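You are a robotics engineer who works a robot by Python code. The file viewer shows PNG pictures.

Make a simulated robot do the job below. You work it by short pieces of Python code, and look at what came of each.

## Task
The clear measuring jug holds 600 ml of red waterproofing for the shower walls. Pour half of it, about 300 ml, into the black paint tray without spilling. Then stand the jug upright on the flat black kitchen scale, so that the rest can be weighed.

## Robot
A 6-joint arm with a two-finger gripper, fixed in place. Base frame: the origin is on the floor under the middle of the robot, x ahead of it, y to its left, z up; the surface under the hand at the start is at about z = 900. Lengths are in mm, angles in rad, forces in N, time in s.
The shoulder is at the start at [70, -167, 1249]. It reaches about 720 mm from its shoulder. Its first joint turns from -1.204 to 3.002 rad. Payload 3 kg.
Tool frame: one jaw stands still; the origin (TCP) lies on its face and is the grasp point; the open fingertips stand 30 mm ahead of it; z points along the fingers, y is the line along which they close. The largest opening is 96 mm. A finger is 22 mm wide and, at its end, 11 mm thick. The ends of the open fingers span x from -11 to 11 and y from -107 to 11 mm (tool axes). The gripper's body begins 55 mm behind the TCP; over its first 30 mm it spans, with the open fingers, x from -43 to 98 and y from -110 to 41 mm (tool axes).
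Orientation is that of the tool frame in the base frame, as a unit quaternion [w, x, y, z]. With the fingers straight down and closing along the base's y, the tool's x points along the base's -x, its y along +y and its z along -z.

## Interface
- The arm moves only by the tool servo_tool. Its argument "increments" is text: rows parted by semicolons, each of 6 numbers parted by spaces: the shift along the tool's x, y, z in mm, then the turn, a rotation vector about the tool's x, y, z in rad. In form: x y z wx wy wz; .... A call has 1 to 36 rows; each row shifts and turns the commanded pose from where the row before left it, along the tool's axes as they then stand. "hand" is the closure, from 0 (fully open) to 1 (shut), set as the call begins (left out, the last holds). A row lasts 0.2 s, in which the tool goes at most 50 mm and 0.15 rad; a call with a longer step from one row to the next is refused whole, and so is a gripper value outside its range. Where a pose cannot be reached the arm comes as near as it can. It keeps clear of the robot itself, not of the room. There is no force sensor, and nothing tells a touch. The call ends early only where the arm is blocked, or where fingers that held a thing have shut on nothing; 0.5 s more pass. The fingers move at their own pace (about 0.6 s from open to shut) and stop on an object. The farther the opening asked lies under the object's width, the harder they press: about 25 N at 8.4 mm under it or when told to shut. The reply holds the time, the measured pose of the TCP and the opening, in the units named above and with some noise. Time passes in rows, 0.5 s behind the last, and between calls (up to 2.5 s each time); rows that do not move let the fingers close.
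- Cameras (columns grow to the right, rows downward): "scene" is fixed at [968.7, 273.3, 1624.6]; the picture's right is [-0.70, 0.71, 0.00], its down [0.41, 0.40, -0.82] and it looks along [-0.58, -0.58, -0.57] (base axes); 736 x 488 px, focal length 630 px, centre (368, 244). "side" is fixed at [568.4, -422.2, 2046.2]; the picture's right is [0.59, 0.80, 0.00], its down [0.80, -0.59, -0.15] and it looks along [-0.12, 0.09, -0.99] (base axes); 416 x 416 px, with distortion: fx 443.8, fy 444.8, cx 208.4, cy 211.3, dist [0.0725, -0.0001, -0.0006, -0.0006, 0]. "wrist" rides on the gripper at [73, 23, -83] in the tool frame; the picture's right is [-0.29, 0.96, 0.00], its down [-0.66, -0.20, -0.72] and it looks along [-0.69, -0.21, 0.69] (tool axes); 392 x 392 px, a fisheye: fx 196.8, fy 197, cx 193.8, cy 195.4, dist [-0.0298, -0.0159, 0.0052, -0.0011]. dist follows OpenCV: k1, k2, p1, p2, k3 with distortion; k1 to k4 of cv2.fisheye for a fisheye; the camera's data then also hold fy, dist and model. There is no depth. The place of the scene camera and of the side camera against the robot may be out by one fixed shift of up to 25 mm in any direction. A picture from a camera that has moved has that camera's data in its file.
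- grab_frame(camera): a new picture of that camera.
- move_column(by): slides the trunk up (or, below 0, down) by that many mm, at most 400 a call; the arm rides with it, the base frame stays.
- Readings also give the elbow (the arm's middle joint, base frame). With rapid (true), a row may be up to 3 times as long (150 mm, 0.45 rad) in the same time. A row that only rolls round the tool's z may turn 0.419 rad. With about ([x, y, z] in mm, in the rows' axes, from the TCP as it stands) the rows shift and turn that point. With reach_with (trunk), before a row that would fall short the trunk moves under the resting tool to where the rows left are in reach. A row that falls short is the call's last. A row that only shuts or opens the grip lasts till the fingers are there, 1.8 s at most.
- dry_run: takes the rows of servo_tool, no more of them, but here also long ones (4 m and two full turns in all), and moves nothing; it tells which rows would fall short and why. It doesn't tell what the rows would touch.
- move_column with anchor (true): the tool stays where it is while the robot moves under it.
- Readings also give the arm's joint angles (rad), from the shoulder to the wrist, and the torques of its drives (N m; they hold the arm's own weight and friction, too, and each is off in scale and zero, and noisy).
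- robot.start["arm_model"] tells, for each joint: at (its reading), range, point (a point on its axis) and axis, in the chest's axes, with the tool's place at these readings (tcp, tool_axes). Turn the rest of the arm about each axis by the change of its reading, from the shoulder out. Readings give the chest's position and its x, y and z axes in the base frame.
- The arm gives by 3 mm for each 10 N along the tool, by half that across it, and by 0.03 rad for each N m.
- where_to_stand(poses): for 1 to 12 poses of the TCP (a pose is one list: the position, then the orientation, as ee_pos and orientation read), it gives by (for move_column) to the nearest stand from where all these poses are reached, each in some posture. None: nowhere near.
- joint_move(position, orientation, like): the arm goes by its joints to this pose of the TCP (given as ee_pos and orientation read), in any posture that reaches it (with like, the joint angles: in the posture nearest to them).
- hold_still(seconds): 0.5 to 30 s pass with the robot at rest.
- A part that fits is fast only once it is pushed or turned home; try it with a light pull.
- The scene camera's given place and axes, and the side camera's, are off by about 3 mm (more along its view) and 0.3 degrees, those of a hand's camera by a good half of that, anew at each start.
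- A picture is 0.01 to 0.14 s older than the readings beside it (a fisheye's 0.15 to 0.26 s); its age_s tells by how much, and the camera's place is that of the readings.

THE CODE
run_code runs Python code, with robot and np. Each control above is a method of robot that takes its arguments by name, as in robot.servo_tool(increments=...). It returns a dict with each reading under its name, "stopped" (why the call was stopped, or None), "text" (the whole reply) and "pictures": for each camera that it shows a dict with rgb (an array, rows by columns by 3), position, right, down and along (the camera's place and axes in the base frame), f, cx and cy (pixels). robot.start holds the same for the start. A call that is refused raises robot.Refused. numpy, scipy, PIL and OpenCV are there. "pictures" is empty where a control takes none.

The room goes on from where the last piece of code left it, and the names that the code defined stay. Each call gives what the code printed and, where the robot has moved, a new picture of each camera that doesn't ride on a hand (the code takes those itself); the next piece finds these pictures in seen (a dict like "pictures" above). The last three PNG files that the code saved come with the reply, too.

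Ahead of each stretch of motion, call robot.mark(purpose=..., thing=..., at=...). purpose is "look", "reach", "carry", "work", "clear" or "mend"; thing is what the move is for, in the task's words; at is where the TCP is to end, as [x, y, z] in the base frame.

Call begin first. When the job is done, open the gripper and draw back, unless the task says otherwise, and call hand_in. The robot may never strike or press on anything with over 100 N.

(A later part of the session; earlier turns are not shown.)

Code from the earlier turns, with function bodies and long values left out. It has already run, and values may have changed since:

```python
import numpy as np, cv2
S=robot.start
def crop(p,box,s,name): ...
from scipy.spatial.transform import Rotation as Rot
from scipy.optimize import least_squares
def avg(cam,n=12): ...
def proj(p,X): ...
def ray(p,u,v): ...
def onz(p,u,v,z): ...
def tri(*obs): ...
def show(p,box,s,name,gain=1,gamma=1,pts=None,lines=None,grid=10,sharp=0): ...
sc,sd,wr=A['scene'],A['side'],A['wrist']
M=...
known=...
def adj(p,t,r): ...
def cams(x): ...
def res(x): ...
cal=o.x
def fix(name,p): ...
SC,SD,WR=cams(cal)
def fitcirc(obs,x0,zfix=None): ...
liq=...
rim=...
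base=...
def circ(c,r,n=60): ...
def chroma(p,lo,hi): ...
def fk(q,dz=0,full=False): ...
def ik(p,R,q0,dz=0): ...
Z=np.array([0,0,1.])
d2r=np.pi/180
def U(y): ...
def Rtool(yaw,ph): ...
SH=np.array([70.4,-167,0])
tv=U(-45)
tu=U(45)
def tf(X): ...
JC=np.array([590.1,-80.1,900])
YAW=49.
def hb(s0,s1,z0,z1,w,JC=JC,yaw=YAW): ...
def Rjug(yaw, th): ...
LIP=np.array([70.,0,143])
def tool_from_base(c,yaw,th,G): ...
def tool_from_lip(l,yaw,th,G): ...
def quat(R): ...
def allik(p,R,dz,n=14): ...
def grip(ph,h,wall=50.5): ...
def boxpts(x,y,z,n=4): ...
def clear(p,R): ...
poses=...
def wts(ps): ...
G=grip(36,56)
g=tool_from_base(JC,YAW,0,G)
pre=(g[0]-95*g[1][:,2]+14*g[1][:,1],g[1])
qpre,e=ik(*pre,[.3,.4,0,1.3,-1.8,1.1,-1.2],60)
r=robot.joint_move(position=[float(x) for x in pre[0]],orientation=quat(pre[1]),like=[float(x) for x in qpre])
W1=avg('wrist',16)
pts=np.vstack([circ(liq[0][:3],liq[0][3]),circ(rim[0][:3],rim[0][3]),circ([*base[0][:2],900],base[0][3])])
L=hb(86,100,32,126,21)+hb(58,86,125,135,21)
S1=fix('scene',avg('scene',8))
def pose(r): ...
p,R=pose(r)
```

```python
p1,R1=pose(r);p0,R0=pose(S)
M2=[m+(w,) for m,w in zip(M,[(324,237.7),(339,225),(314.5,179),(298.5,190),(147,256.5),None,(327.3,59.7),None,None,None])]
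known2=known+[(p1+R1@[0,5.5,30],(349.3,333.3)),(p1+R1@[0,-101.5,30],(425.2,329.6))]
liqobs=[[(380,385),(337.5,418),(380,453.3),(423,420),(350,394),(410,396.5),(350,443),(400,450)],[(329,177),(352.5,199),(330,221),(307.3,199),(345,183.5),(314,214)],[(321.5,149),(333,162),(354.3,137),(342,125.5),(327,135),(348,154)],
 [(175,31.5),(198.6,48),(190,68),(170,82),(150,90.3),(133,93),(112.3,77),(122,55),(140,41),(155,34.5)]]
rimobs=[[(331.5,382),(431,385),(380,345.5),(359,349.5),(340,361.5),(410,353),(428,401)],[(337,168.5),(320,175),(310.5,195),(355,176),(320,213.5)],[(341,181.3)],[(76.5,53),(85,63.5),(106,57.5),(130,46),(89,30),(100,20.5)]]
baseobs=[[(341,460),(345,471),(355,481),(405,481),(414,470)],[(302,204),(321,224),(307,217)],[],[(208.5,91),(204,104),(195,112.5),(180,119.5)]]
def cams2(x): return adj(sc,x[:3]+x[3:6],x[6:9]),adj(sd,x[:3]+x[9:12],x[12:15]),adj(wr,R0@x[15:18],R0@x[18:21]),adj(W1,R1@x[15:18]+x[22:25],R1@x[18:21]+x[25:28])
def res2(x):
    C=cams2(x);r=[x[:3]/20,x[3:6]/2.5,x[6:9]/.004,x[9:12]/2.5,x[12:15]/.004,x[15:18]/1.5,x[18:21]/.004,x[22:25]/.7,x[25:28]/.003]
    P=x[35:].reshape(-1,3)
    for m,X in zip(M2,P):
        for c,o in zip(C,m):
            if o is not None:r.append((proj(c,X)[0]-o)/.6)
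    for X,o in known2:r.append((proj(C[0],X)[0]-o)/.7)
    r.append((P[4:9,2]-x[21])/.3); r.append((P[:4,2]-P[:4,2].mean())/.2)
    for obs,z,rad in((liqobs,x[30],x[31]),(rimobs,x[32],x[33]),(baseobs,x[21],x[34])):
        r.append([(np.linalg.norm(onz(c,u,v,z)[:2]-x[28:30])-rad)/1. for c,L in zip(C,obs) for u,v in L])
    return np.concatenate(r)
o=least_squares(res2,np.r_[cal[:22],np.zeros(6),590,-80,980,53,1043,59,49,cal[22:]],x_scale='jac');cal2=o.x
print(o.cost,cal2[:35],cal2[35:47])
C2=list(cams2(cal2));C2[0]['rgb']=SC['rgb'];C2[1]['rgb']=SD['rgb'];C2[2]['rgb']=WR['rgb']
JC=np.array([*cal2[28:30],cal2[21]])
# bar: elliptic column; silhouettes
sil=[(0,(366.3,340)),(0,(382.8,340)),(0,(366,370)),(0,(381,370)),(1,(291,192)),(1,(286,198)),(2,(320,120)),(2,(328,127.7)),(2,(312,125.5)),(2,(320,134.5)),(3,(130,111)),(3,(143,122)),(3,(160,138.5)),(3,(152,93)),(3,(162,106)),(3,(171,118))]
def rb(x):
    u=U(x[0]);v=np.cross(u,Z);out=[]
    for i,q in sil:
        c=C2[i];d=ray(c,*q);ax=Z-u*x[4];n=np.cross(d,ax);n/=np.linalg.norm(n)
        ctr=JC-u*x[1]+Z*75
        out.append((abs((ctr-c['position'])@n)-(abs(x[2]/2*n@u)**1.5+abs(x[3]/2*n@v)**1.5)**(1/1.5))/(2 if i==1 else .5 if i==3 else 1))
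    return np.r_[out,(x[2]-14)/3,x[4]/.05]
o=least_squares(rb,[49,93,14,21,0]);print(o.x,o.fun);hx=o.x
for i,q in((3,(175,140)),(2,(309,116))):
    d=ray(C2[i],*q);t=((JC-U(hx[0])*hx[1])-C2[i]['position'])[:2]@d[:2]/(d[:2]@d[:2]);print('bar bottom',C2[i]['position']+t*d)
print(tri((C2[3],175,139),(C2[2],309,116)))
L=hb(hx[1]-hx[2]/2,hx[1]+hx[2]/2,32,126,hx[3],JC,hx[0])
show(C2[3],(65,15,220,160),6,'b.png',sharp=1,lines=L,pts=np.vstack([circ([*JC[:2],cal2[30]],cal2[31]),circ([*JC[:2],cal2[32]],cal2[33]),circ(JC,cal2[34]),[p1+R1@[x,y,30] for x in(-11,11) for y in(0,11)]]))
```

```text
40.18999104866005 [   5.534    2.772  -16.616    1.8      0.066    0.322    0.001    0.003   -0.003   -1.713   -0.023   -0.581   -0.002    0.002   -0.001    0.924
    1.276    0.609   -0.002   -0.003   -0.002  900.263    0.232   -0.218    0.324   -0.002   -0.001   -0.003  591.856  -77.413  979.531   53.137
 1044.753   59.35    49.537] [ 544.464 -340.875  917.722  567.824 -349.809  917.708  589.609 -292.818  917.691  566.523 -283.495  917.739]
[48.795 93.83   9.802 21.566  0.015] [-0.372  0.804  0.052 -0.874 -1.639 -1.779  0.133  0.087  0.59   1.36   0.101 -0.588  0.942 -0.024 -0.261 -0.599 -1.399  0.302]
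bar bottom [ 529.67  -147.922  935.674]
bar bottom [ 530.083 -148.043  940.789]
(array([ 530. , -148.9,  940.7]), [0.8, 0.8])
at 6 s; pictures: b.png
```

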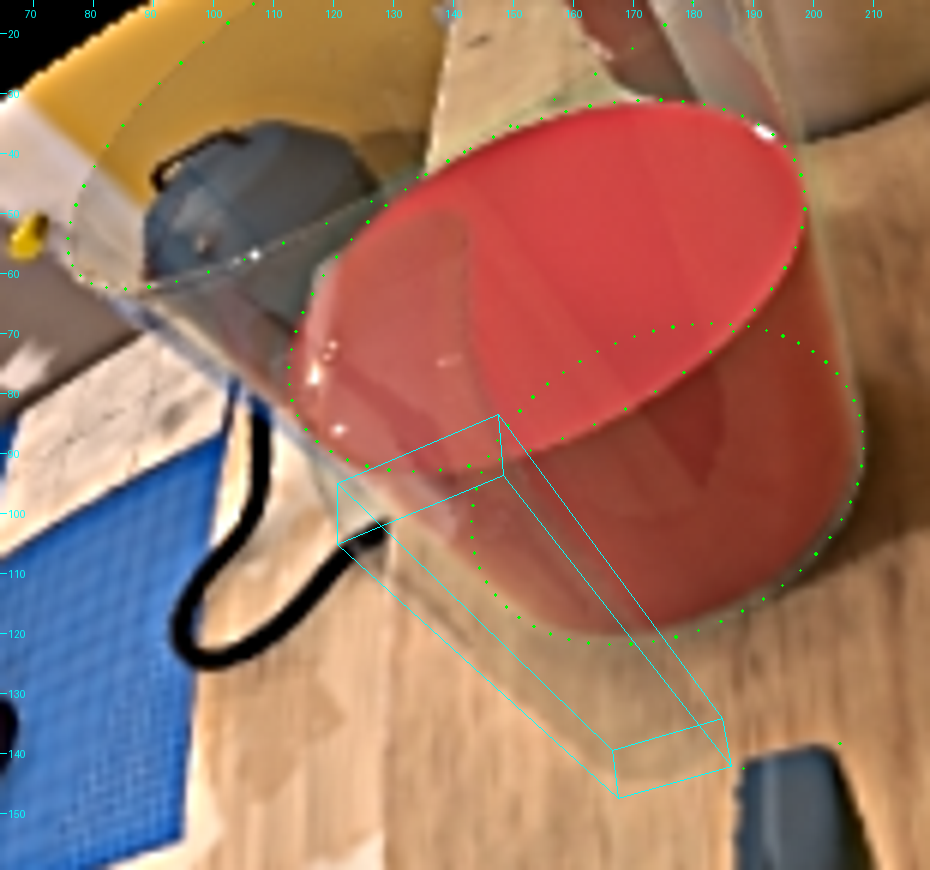

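```python
def fix(name,p):
    if name=='scene':return adj(p,cal2[:3]+cal2[3:6],cal2[6:9])
    if name=='side':return adj(p,cal2[:3]+cal2[9:12],cal2[12:15])
    Rw=np.c_[p['right'],p['down'],p['along']]@np.c_[wr['right'],wr['down'],wr['along']].T@R0
    return adj(p,Rw@cal2[15:18],Rw@cal2[18:21])
D1=fix('side',avg('side',8))
show(D1,(215,135,375,235),7,'a.png',pts=np.vstack([[p1+R1@[x,y,30] for x in(-11,11) for y in(0,11,-96,-107)],circ(JC,cal2[34])]),gamma=.8)
def rows(cur,path):
    out=[];p,R=cur
    for q,Q in path:
        out.append(np.r_[R.T@(q-p),Rot.from_matrix(R.T@Q).as_rotvec()]);p,R=q,Q
    return '; '.join(' '.join('%.5f'%v for v in o) for o in out)
CMD=pre
YAW=48.8
G=grip(36,55,51.5);G[0][1]=-10.5
g=tool_from_base(JC,YAW,0,G)
key=[g,tool_from_base(JC+[0,0,30],YAW,0,G),tool_from_base([600,-220,985],20,0,G),tool_from_base([620,-430,995],-15,0,G),tool_from_base(SH+680*tv-30*tu+995*Z,-45,0,G)]+[tool_from_lip(SH+vv*tv-30*tu+zz*Z,-45,th,G) for th,vv,zz in((20,720,1095),(40,695,1045),(50,680,1022),(58,650,1008),(61,635,1003))]
print(robot.dry_run(increments=rows(CMD,key))['text'])
q=np.array(r['joint angles'])
for p,R in key:
    q,e=ik(p,R,q,58);print(q.round(2),round(e,1),tf(p-190*R[:,2]))
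```

```text
every row is in reach
[ 0.35  0.32  0.    1.07 -1.93  1.04 -1.33] 0.0 [ 331.5  197.3 1066.9]
[ 0.35  0.35  0.    1.18 -1.96  1.09 -1.21] 0.0 [ 331.5  197.3 1096.9]
[ 0.13  0.74  0.    1.56 -2.01  0.82 -0.49] 0.0 [ 321.8  118.7 1151.7]
[ 0.18  0.95  0.    1.42 -2.38  0.73  0.21] 0.0 [ 375.5   75.6 1161.7]
[ 0.18  1.16  0.    1.01 -2.4   0.63  0.49] 0.0 [ 444.1  -40.5 1161.7]
[ 0.11  1.32  0.    1.11 -2.07  1.    0.41] 0.0 [ 440.6  -40.5 1221.9]
[ 0.52  1.16  0.    0.9  -2.24  1.51  0.16] 0.0 [ 475.8  -40.5 1259.8]
[ 0.82  1.07  0.    0.67 -2.48  1.7   0.01] 0.0 [ 501.5  -40.5 1271.6]
[ 0.91  1.05  0.    0.61 -2.57  1.85 -0.03] 0.0 [ 508.   -40.5 1280. ]
[ 0.91  1.05  0.    0.62 -2.57  1.91 -0.02] 0.0 [ 507.4  -40.5 1282.1]
at 6 s; pictures: scene, side, a.png
```

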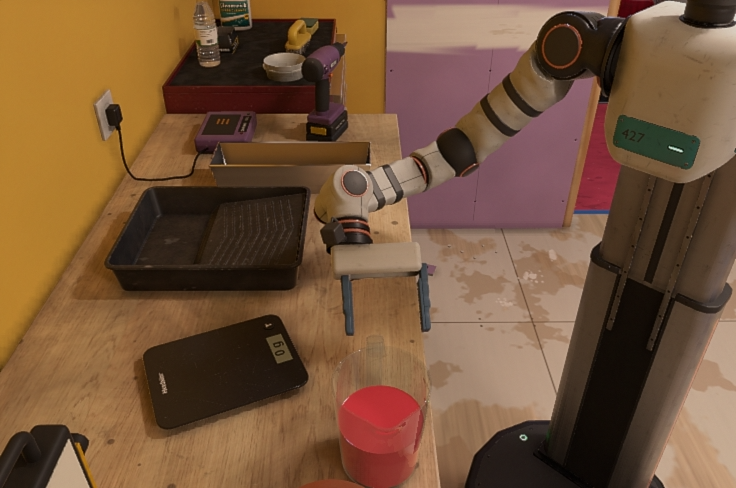

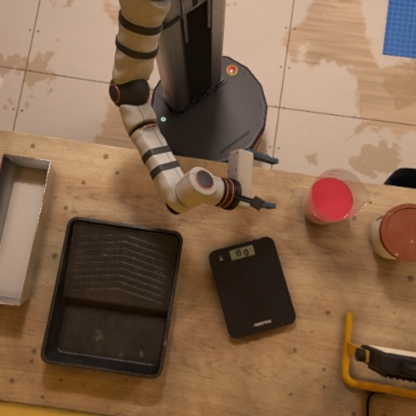

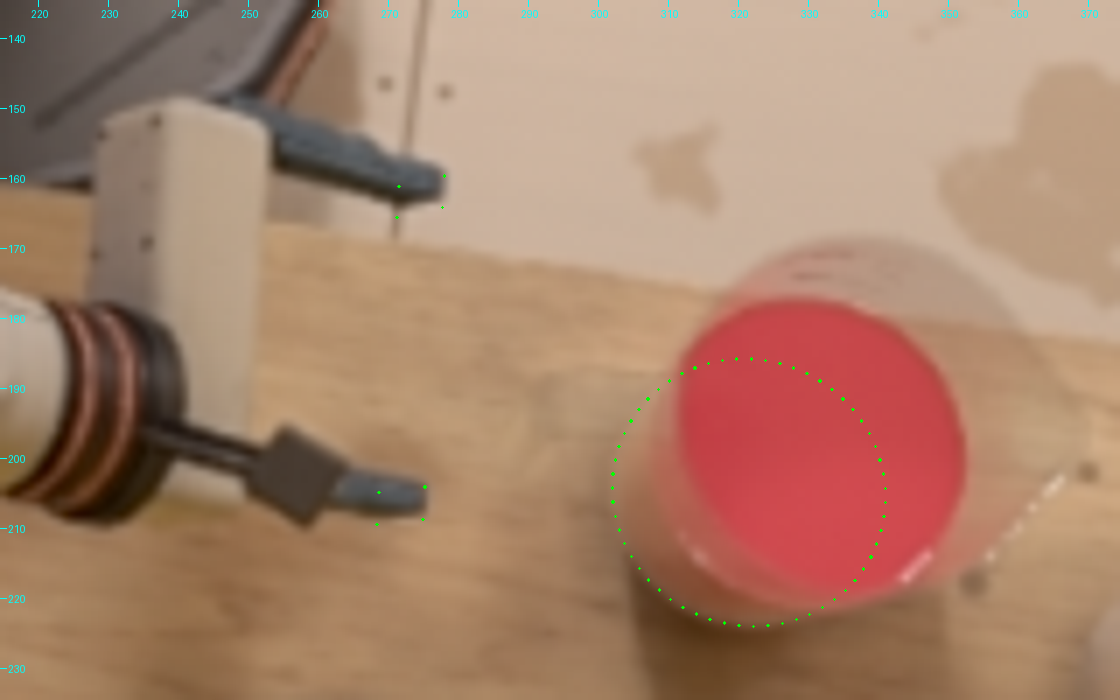

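```python
def ease(t):return t*t*(3-2*t)
def lin(a,b,n,f=ease):
    rv=Rot.from_matrix(a[1].T@b[1]).as_rotvec()
    return [(a[0]+(b[0]-a[0])*f(t),a[1]@Rot.from_rotvec(rv*f(t)).as_matrix()) for t in np.arange(1,n+1)/n]
def go(path,**k):
    global CMD,r
    r=robot.servo_tool(increments=rows(CMD,path),**k);CMD=path[-1]
    p,R=pose(r)
    print('t',r['t'],'stopped',r['stopped'],'pos',p,'err(tool)',(R.T@(p-CMD[0])).round(1),'rot err',Rot.from_matrix(CMD[1].T@R).as_rotvec().round(4),'grip',r['grip_width'],'q',r['joint angles'],'chest',r['chest position'])
    if r['stopped']:print(r['text'])
    return r
near=(g[0]-12*g[1][:,2]+5*g[1][:,1],g[1])
go(lin(CMD,near,7),hand=0.5)
W2=fix('wrist',avg('wrist',16));p2,R2=pose(r)
L=hb(hx[1]-hx[2]/2,hx[1]+hx[2]/2,38,126,hx[3],JC,hx[0])
show(W2,(40,0,280,260),4,'a.png',sharp=1.5,grid=20)
show(W2,(40,0,280,260),4,'b.png',grid=20,lines=L,pts=np.vstack([circ([*JC[:2],cal2[30]],cal2[31]),circ([*JC[:2],cal2[32]],cal2[33]),circ(JC,cal2[34]),[p2+R2@[x,y,30] for x in(-11,11) for y in(0,11)]]))
```

```text
t 8.0 stopped None pos [ 544.4 -156.3  962.3] err(tool) [0.8 0.8 1.1] rot err [0.003 0.001 0.001] grip 48.2 q [0.342, 0.344, 0.0, 1.098, -1.915, 1.056, -1.307] chest [0.3, -1.7, 1307.4]
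at 8 s; pictures: scene, side, a.png, b.png
```

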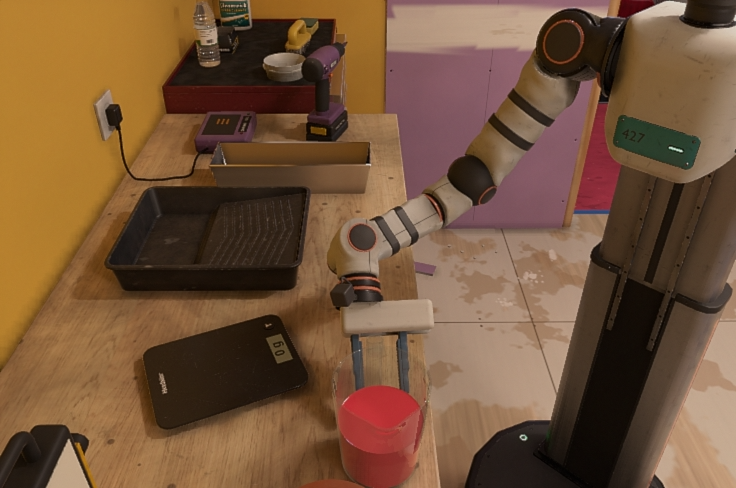

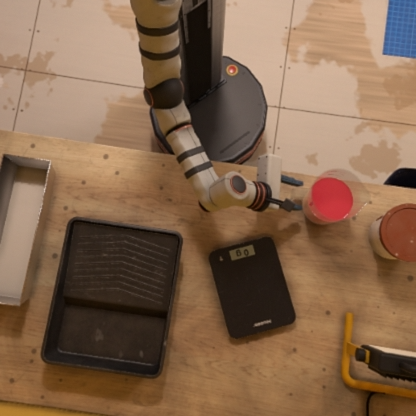

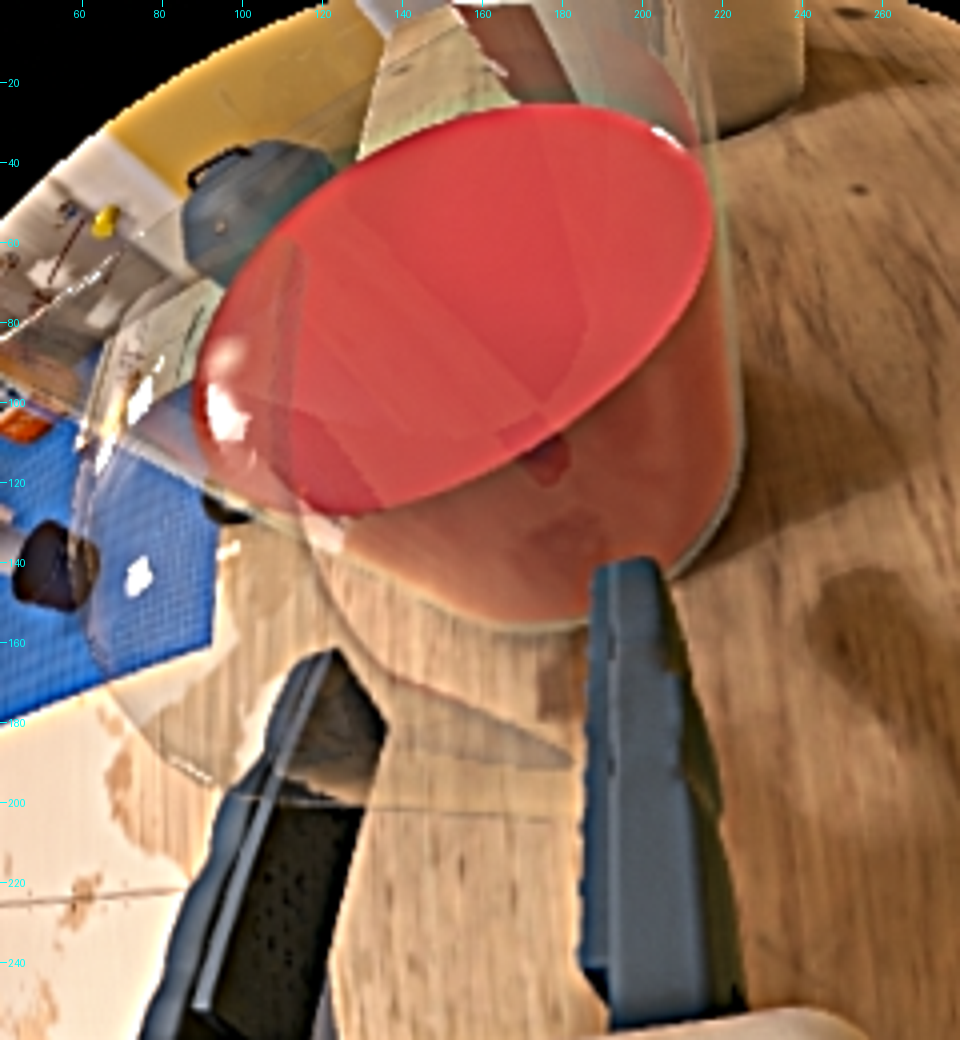

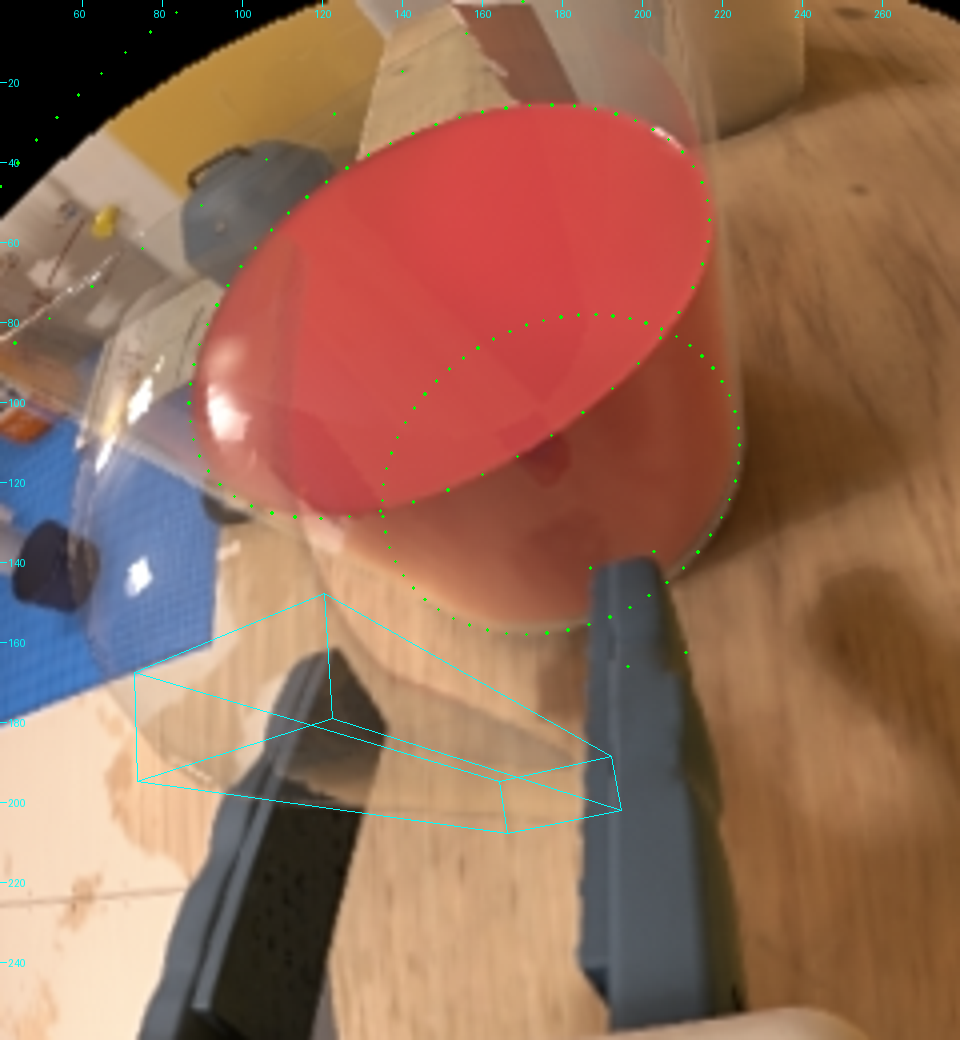

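```python
go(lin(CMD,(g[0]+0.0*g[1][:,2],g[1]),3))
T_free=np.array(r['joint torques'])
go([CMD]*3,hand=1.0)
W3=fix('wrist',avg('wrist',12));p3,R3=pose(r);print(T_free,r['joint torques'])
def jugpts(c,R,lev=None):
    P=[circ([0,0,144.5],59.35),circ([0,0,0],49.5),[[70,0,144]]]
    return np.vstack(P)@R.T+c
show(W3,(40,0,280,260),4,'a.png',grid=20,sharp=1,pts=np.vstack([jugpts(JC,Rjug(YAW,0)),circ([*JC[:2],cal2[30]],cal2[31])]))
```

```text
t 9.1 stopped None pos [ 545.6 -146.9  954.4] err(tool) [-1.   0.5  0.1] rot err [ 0.001 -0.001  0.001] grip 48.2 q [0.349, 0.314, 0.0, 1.072, -1.934, 1.038, -1.323] chest [0.2, -2.1, 1307.4]
t 10.2 stopped None pos [ 545.4 -146.7  954.1] err(tool) [-1.2  0.2  0.3] rot err [ 0.003 -0.002  0.002] grip 21.4 q [0.349, 0.314, 0.0, 1.07, -1.934, 1.04, -1.323] chest [0.1, -2.2, 1307.4]
[9.98 2.49 0.02 5.41 1.39 0.13 0.17] [12.25, 2.8, -0.01, 6.0, 2.01, -0.2, 0.23]
at 10 s; pictures: scene, side, a.png
```

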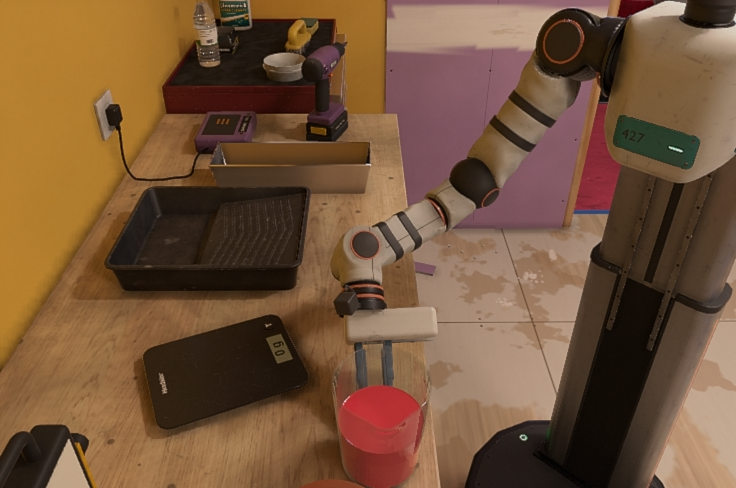

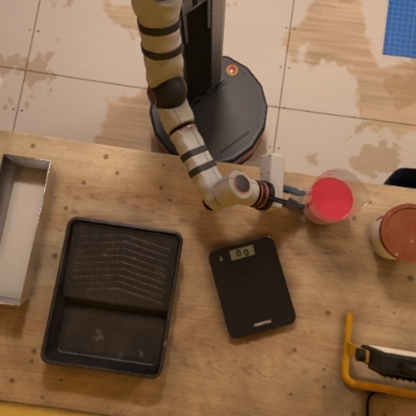

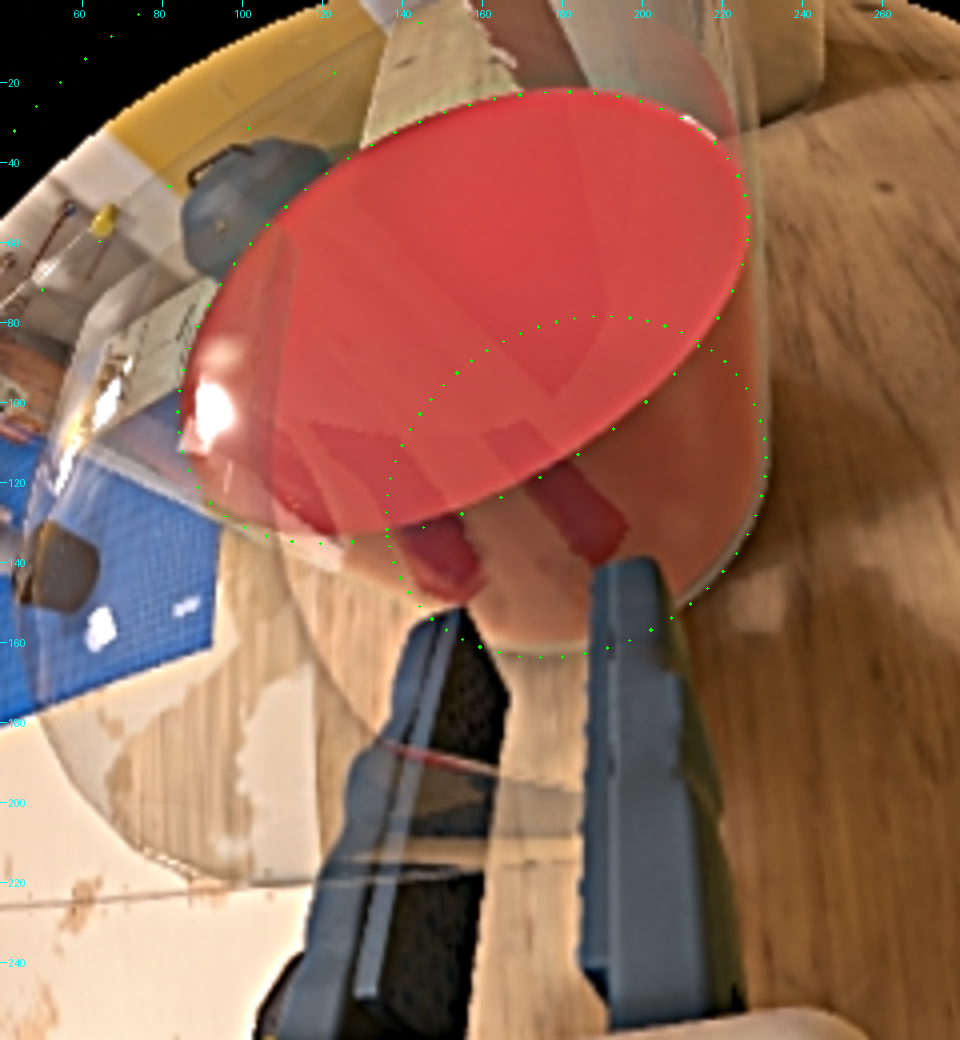

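```python
over=tool_from_lip(SH+695*tv-30*tu+1045*Z,-45,40,G)
robot.mark(purpose='carry',thing='clear measuring jug to the black paint tray',at=[float(x) for x in over[0]])
go(lin(CMD,(CMD[0]+[0,0,35],CMD[1]),5));print(r['joint torques'])
W4=fix('wrist',avg('wrist',12));p4,R4=pose(r)
JT=(R3.T@(JC-p3),R3.T@Rjug(YAW,0))  # jug in tool
def jugnow(p,R):return p+R@JT[0],R@JT[1]
show(W4,(40,0,280,260),4,'a.png',grid=20,sharp=1,pts=jugpts(*jugnow(p4,R4)))
S4=fix('scene',avg('scene',8))
show(S4,(310,280,455,488),5,'b.png',sharp=1,pts=jugpts(*jugnow(p4,R4)))
```

```text
t 12.3 stopped None pos [ 546.6 -146.3  989. ] err(tool) [-0.7  0.8  1.2] rot err [ 0.004 -0.004  0.003] grip 21.4 q [0.344, 0.349, 0.0, 1.211, -1.969, 1.101, -1.182] chest [1.5, -1.4, 1308.2]
[15.17, 2.49, 0.02, 8.36, 3.52, -0.78, 0.27]
at 12 s; pictures: scene, side, a.png, b.png
```

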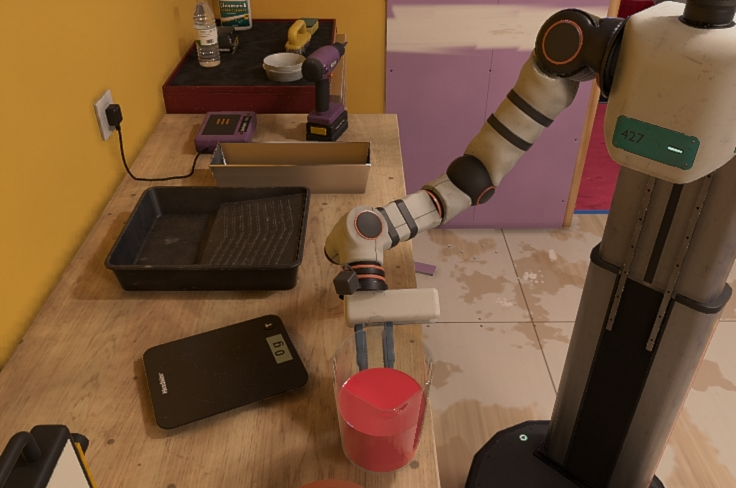

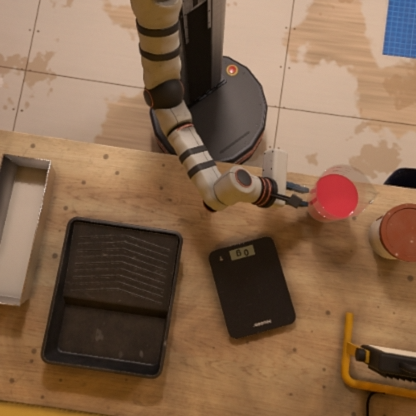

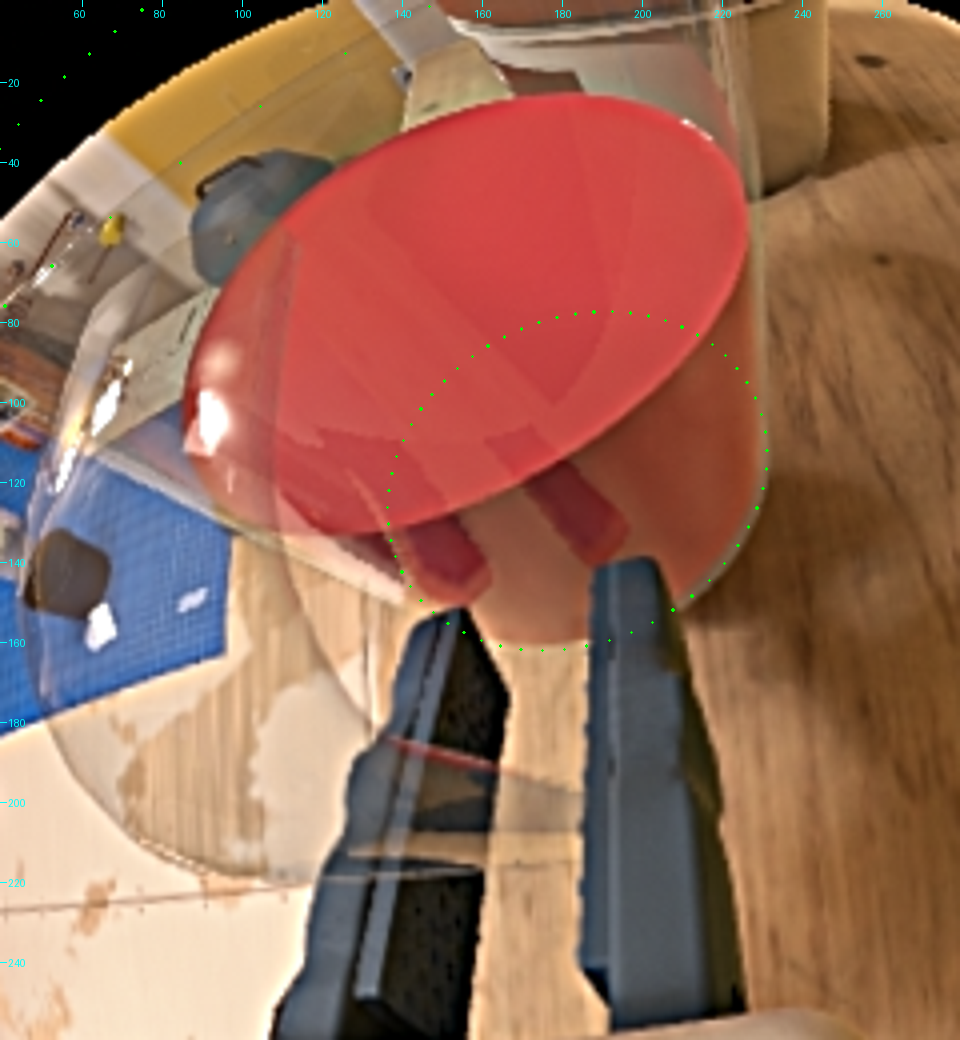

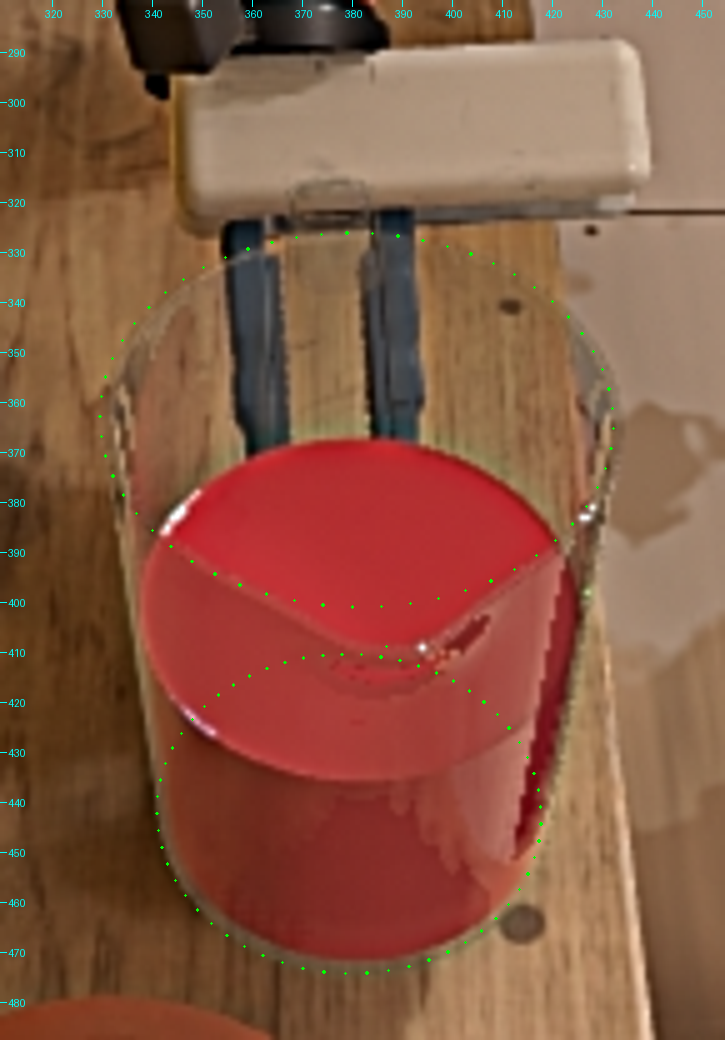

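```python
from scipy.interpolate import CubicSpline,PchipInterpolator
from scipy.optimize import brentq
rin=lambda z:53.0+.068*(z-79.3)
def vol(hc,th,z0):
    # liquid below plane z=hc+x*tan(th) in jug frame
    z=np.linspace(z0,144.5,1500);rr=rin(z);x=np.clip((z-hc)/max(np.tan(th*d2r),1e-4)/rr,-1,1)
    return np.trapezoid(rr**2*(np.arccos(x)-x*np.sqrt(1-x*x)),z)/1000 if hasattr(np,'trapezoid') else np.trapz(rr**2*(np.arccos(x)-x*np.sqrt(1-x*x)),z)/1000
Z0=brentq(lambda z:vol(79.3,1,z)-600,0,15);print(Z0,'level for 300',brentq(lambda h:vol(h,1,Z0)-300,10,80))
for th in range(38,68,2):print(th,[round(vol(zl-xl*np.tan(th*d2r),th,Z0)) for xl,zl in((57.4,144.5),(68.5,144),(68.5,141))])
def traytop(W):
    v=(W-SH)@tv;u=(W-SH)@tu;z=np.full(len(W),900.)
    ins=(v>430)&(v<776)&(u>-188)&(u<99);z[ins]=963
    inn=(v>452)&(v<748)&(u>-160)&(u<72)
    z[inn]=np.interp(v[inn],[448,624,641,750],[953,930,904,904]);return z
def jclear(p,R):
    W=jugpts(*jugnow(p,R));W2=np.array([p+R@[x,y,30] for x in(-11,11) for y in(11,-33)]);W=np.vstack([W,W2]);return (W[:,2]-traytop(W)).min()
G=(-JT[1].T@JT[0],Rtool(0,36));print(G[0])
def mid_from_lip(vv,uu,zz,th):return SH+vv*tv+uu*tu+zz*Z-Rjug(-45,th)@(LIP-[0,0,70])
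def tool_from_mid(k):return tool_from_base(k[:3]-Rjug(k[3],k[4])@[0,0,70],k[3],k[4],G)
c0=CMD[0]-Rjug(YAW,0)@G[0]+70*Z
K=np.array([[*c0,YAW,0],[602,-190,1048,26,0],[612,-390,1070,-9,2],[*mid_from_lip(722,55,1118,12),-36,12],[*mid_from_lip(712,-18,1080,27),-44,27],[*mid_from_lip(698,-30,1052,38),-45,38]])
print(K.round())
sp=CubicSpline([0,.2,.48,.74,.89,1],K,bc_type='natural')
N=30
path=[tool_from_mid(sp(ease(t))) for t in np.arange(1,N+1)/N]
q=np.array(r['joint angles'])
for t,(p,R) in zip(np.arange(1,N+1)/N,path):
    q,e=ik(p,R,q,58);print(sp(ease(t)).round(),q.round(2),round(e,1),round(jclear(p,R)))
mids=np.array([sp(ease(t))[:3] for t in np.arange(0,N+1)/N]);print('max acc',np.linalg.norm(np.diff(mids,2,axis=0),axis=1).max()/.04)
print(robot.dry_run(increments=rows(CMD,path))['text'])
```

```text
4.329905824430643 level for 300 43.70382492483634
38 [795, 710, 683]
40 [766, 676, 649]
42 [735, 640, 613]
44 [703, 602, 576]
46 [669, 562, 536]
48 [633, 520, 494]
50 [594, 475, 450]
52 [553, 428, 404]
54 [509, 381, 359]
56 [464, 336, 315]
58 [419, 292, 274]
60 [376, 251, 234]
62 [333, 212, 198]
64 [293, 176, 163]
66 [254, 143, 132]
[-82.733 -10.684  53.837]
[[ 592.  -77. 1006.   49.    0.]
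 [ 602. -190. 1048.   26.    0.]
 [ 612. -390. 1070.   -9.    2.]
 [ 561. -579. 1061.  -36.   12.]
 [ 494. -616. 1047.  -44.   27.]
 [ 472. -611. 1038.  -45.   38.]]
[ 592.  -79. 1007.   48.   -0.] [ 0.35  0.35  0.    1.2  -1.96  1.1  -1.19] 0.0 37
[ 593.  -84. 1009.   47.   -0.] [ 0.34  0.37  0.    1.22 -1.96  1.09 -1.16] 0.0 39
[ 593.  -92. 1013.   46.   -0.] [ 0.32  0.39  0.    1.25 -1.95  1.07 -1.13] 0.0 43
[ 594. -103. 1018.   43.   -0.] [ 0.3   0.42  0.    1.29 -1.95  1.05 -1.08] 0.0 47
[ 595. -117. 1023.   41.   -0.] [ 0.27  0.45  0.    1.34 -1.95  1.02 -1.01] 0.0 53
[ 597. -134. 1030.   37.   -0.] [ 0.25  0.5   0.    1.38 -1.95  0.99 -0.93] 0.0 60
[ 599. -153. 1037.   33.   -0.] [ 0.22  0.55  0.    1.43 -1.95  0.95 -0.84] 0.0 67
[ 601. -175. 1044.   29.   -0.] [ 0.19  0.61  0.    1.48 -1.97  0.91 -0.73] 0.0 74
[ 603. -200. 1050.   24.    0.] [ 0.17  0.67  0.    1.51 -1.99  0.86 -0.61] 0.0 80
[ 606. -228. 1056.   19.    0.] [ 0.14  0.74  0.    1.54 -2.03  0.82 -0.48] 0.0 86
[ 608. -258. 1061.   13.    0.] [ 0.13  0.8   0.    1.56 -2.08  0.79 -0.33] 0.0 91
[ 611. -292. 1065.    7.    1.] [ 0.12  0.86  0.    1.57 -2.14  0.77 -0.17] 0.0 95
[ 612. -328. 1068.    1.    1.] [ 0.12  0.92  0.    1.57 -2.2   0.76 -0.03] 0.0 97
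[ 613. -366. 1069.   -5.    2.] [ 0.12  0.97  0.    1.54 -2.26  0.77  0.1 ] 0.0 98
[ 611. -406. 1070.  -11.    2.] [ 0.14  1.    0.    1.5  -2.3   0.78  0.2 ] 0.0 98
[ 607. -448. 1070.  -17.    3.] [ 0.16  1.03  0.    1.44 -2.33  0.8   0.27] 0.0 98
[ 601. -488. 1069.  -23.    4.] [ 0.19  1.06  0.    1.37 -2.35  0.82  0.31] 0.0 37
[ 591. -524. 1067.  -28.    6.] [ 0.22  1.08  0.    1.3  -2.35  0.86  0.33] 0.0 30
[ 578. -555. 1064.  -32.    9.] [ 0.25  1.1   0.    1.24 -2.33  0.9   0.34] 0.0 25
[ 560. -580. 1061.  -36.   12.] [ 0.26  1.13  0.    1.19 -2.3   0.96  0.35] 0.0 20
[ 540. -597. 1057.  -39.   16.] [ 0.25  1.18  0.    1.16 -2.25  1.02  0.36] 0.0 22
[ 521. -608. 1053.  -41.   20.] [ 0.24  1.22  0.    1.13 -2.19  1.08  0.36] 0.0 50
[ 504. -614. 1049.  -43.   24.] [ 0.24  1.25  0.    1.1  -2.13  1.15  0.34] 0.0 42
[ 492. -616. 1046.  -44.   28.] [ 0.26  1.26  0.    1.07 -2.11  1.22  0.32] 0.0 33
[ 484. -616. 1044.  -45.   31.] [ 0.31  1.25  0.    1.04 -2.11  1.29  0.29] 0.0 27
[ 479. -615. 1041.  -45.   33.] [ 0.35  1.23  0.    1.01 -2.13  1.35  0.26] 0.0 24
[ 476. -613. 1040.  -45.   35.] [ 0.4   1.21  0.    0.98 -2.16  1.4   0.23] 0.0 21
[ 474. -612. 1039.  -45.   37.] [ 0.44  1.2   0.    0.96 -2.18  1.43  0.21] 0.0 20
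[ 472. -611. 1038.  -45.   38.] [ 0.46  1.19  0.    0.94 -2.19  1.45  0.2 ] 0.0 18
[ 472. -611. 1038.  -45.   38.] [ 0.47  1.19  0.    0.94 -2.2   1.46  0.19] 0.0 18
max acc 196.83389845330603
every row is in reach
at 12 s; pictures: scene, side
```

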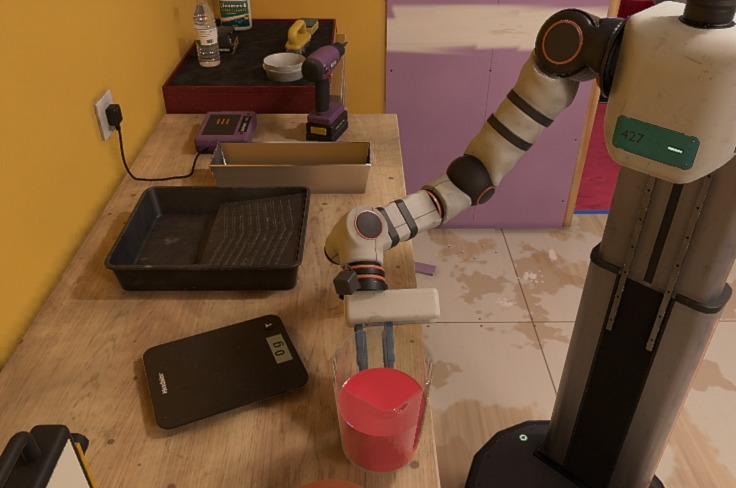

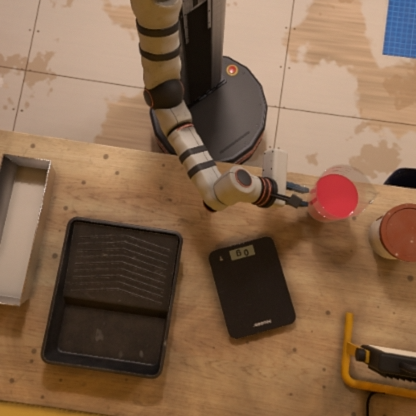

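```python
K[2:,2]+=[5,8,6,4]
sp=CubicSpline([0,.2,.48,.74,.89,1],K,bc_type='natural')
path=[tool_from_mid(sp(ease(t))) for t in np.arange(1,N+1)/N]
go(path);print(r['joint torques'])
def look(n=8,ov=True):
    global Wn,Sn,Dn,pn,Rn
    Wn,Sn,Dn=[fix(c,avg(c,n)) for c in('wrist','scene','side')];pn,Rn=pose(r)
    c,Rj=jugnow(pn,Rn);P=jugpts(c,Rj) if ov else None
    print('tilt',np.degrees(np.arccos(Rj[2,2])).round(2),'lip',tf(c+Rj@LIP))
    show(Wn,(40,0,300,260),3,'a.png',grid=20,sharp=.5,pts=P)
    show(Sn,(120,90,300,280),5,'b.png',gamma=.75,pts=P)
    show(Dn,(40,240,180,385),5,'c.png',gamma=.75,pts=P)
look()
```

```text
t 18.8 stopped None pos [ 410.4 -565.6 1079.2] err(tool) [-0.6  0.8  0.4] rot err [ 0.015 -0.025  0.005] grip 21.4 q [0.466, 1.204, 0.0, 0.948, -2.168, 1.492, 0.199] chest [2.2, -6.0, 1308.2]
[10.9, 17.36, -0.07, 4.99, 1.58, -1.27, 0.12]
tilt 39.37 lip [ 696.9  -30.3 1051.4]
at 19 s; pictures: scene, side, a.png, b.png, c.png
```

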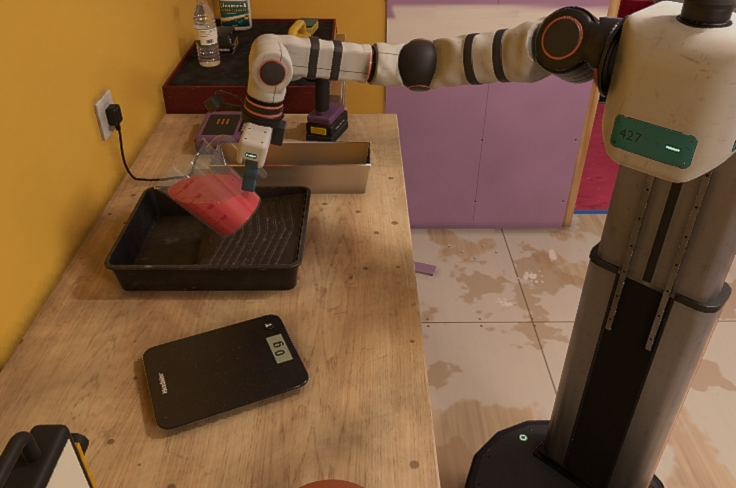

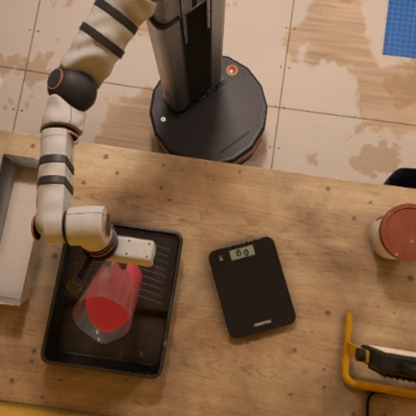

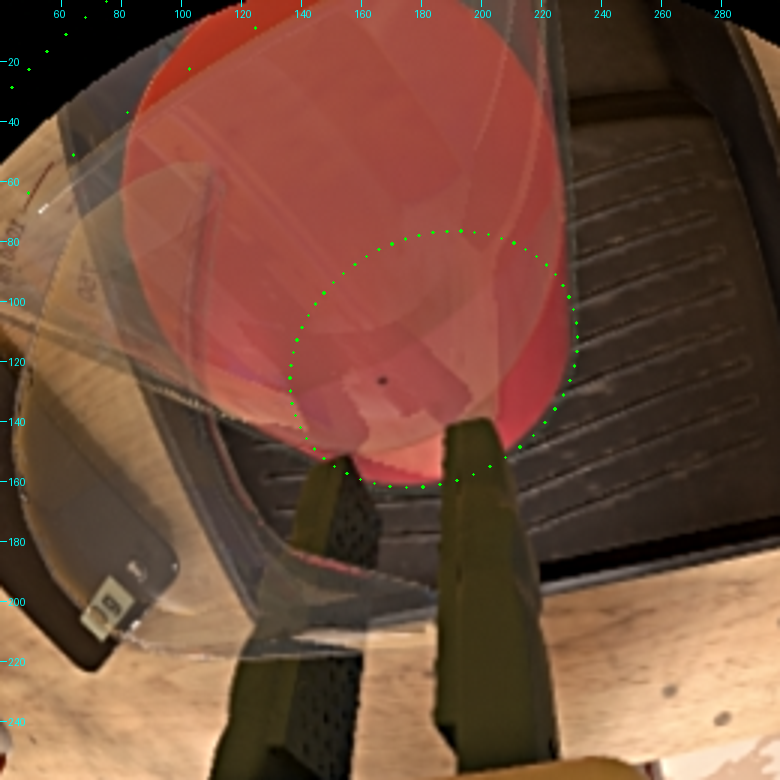

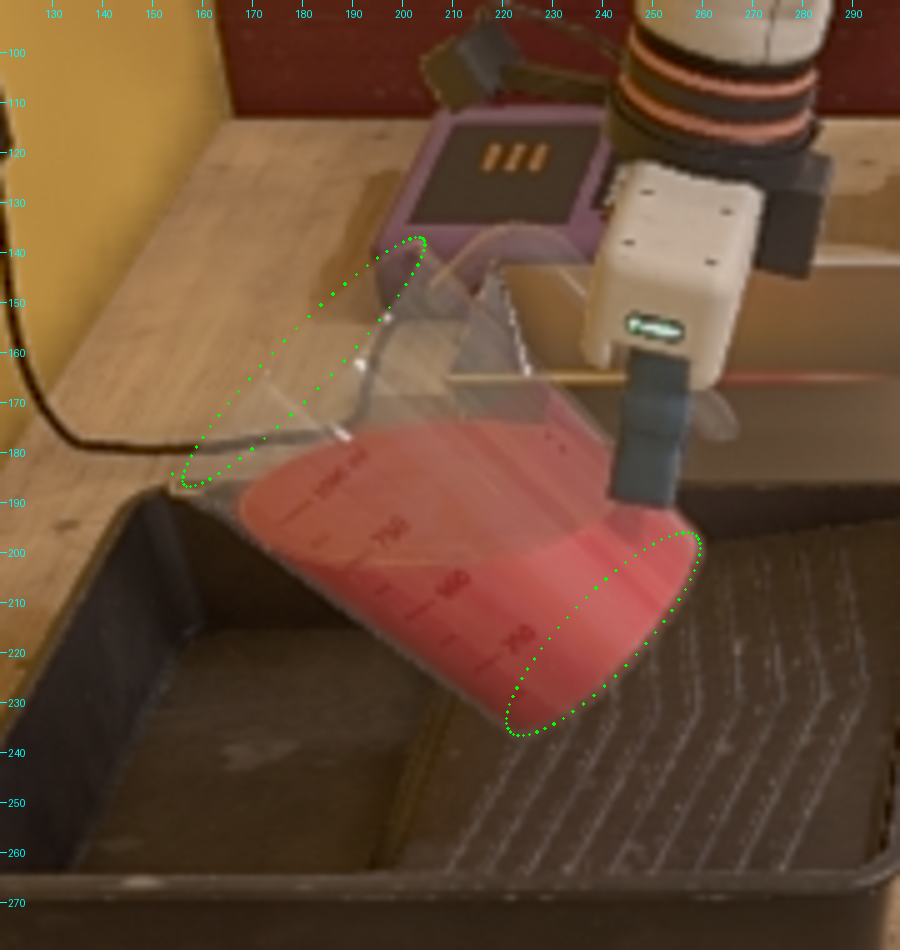

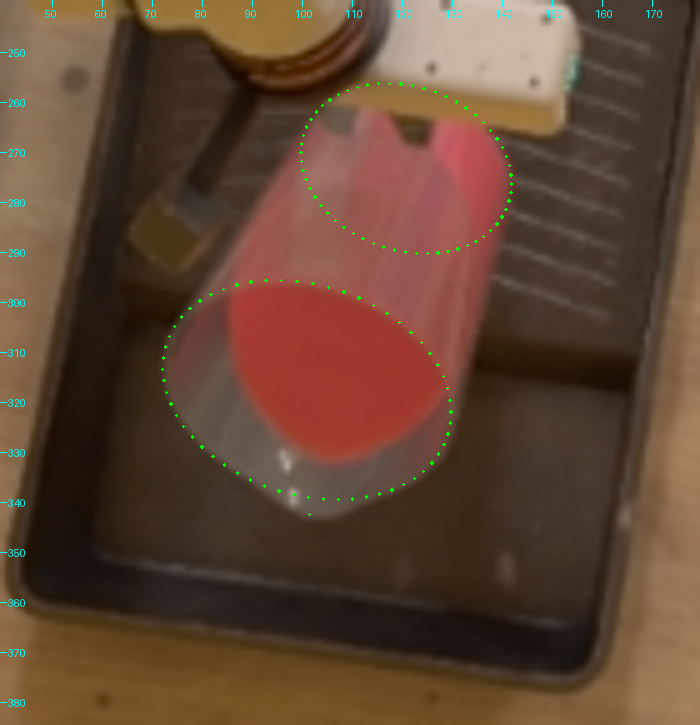

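```python
def surf(V,c,Rj,n=70):
    up=Rj.T@Z;th=np.degrees(np.arccos(up[2]));hc=brentq(lambda h:vol(h,th,Z0)-V,-150,200)
    out=[]
    for a in np.linspace(0,2*np.pi,n):
        d=np.array([np.cos(a),np.sin(a)]);k=-(d@up[:2])/up[2]
        rr=rin(hc)/(1-.068*k);z=hc+k*rr
        if z<Z0: z=Z0;rr=(Z0-hc)/k
        if z<=144.5: out.append([*(d*rr),z])
    return np.array(out)@Rj.T+c
def lev(Vs,sb=(140,120,300,270)):
    c,Rj=jugnow(pn,Rn);P=np.vstack([surf(V,c,Rj) for V in Vs])
    show(Wn,(70,0,250,180),5,'a.png',grid=20,sharp=1.5,pts=P)
    show(Sn,sb,6,'b.png',gamma=.75,sharp=.7,pts=P)
lev([600])
```

```text
at 19 s; pictures: a.png, b.png
```

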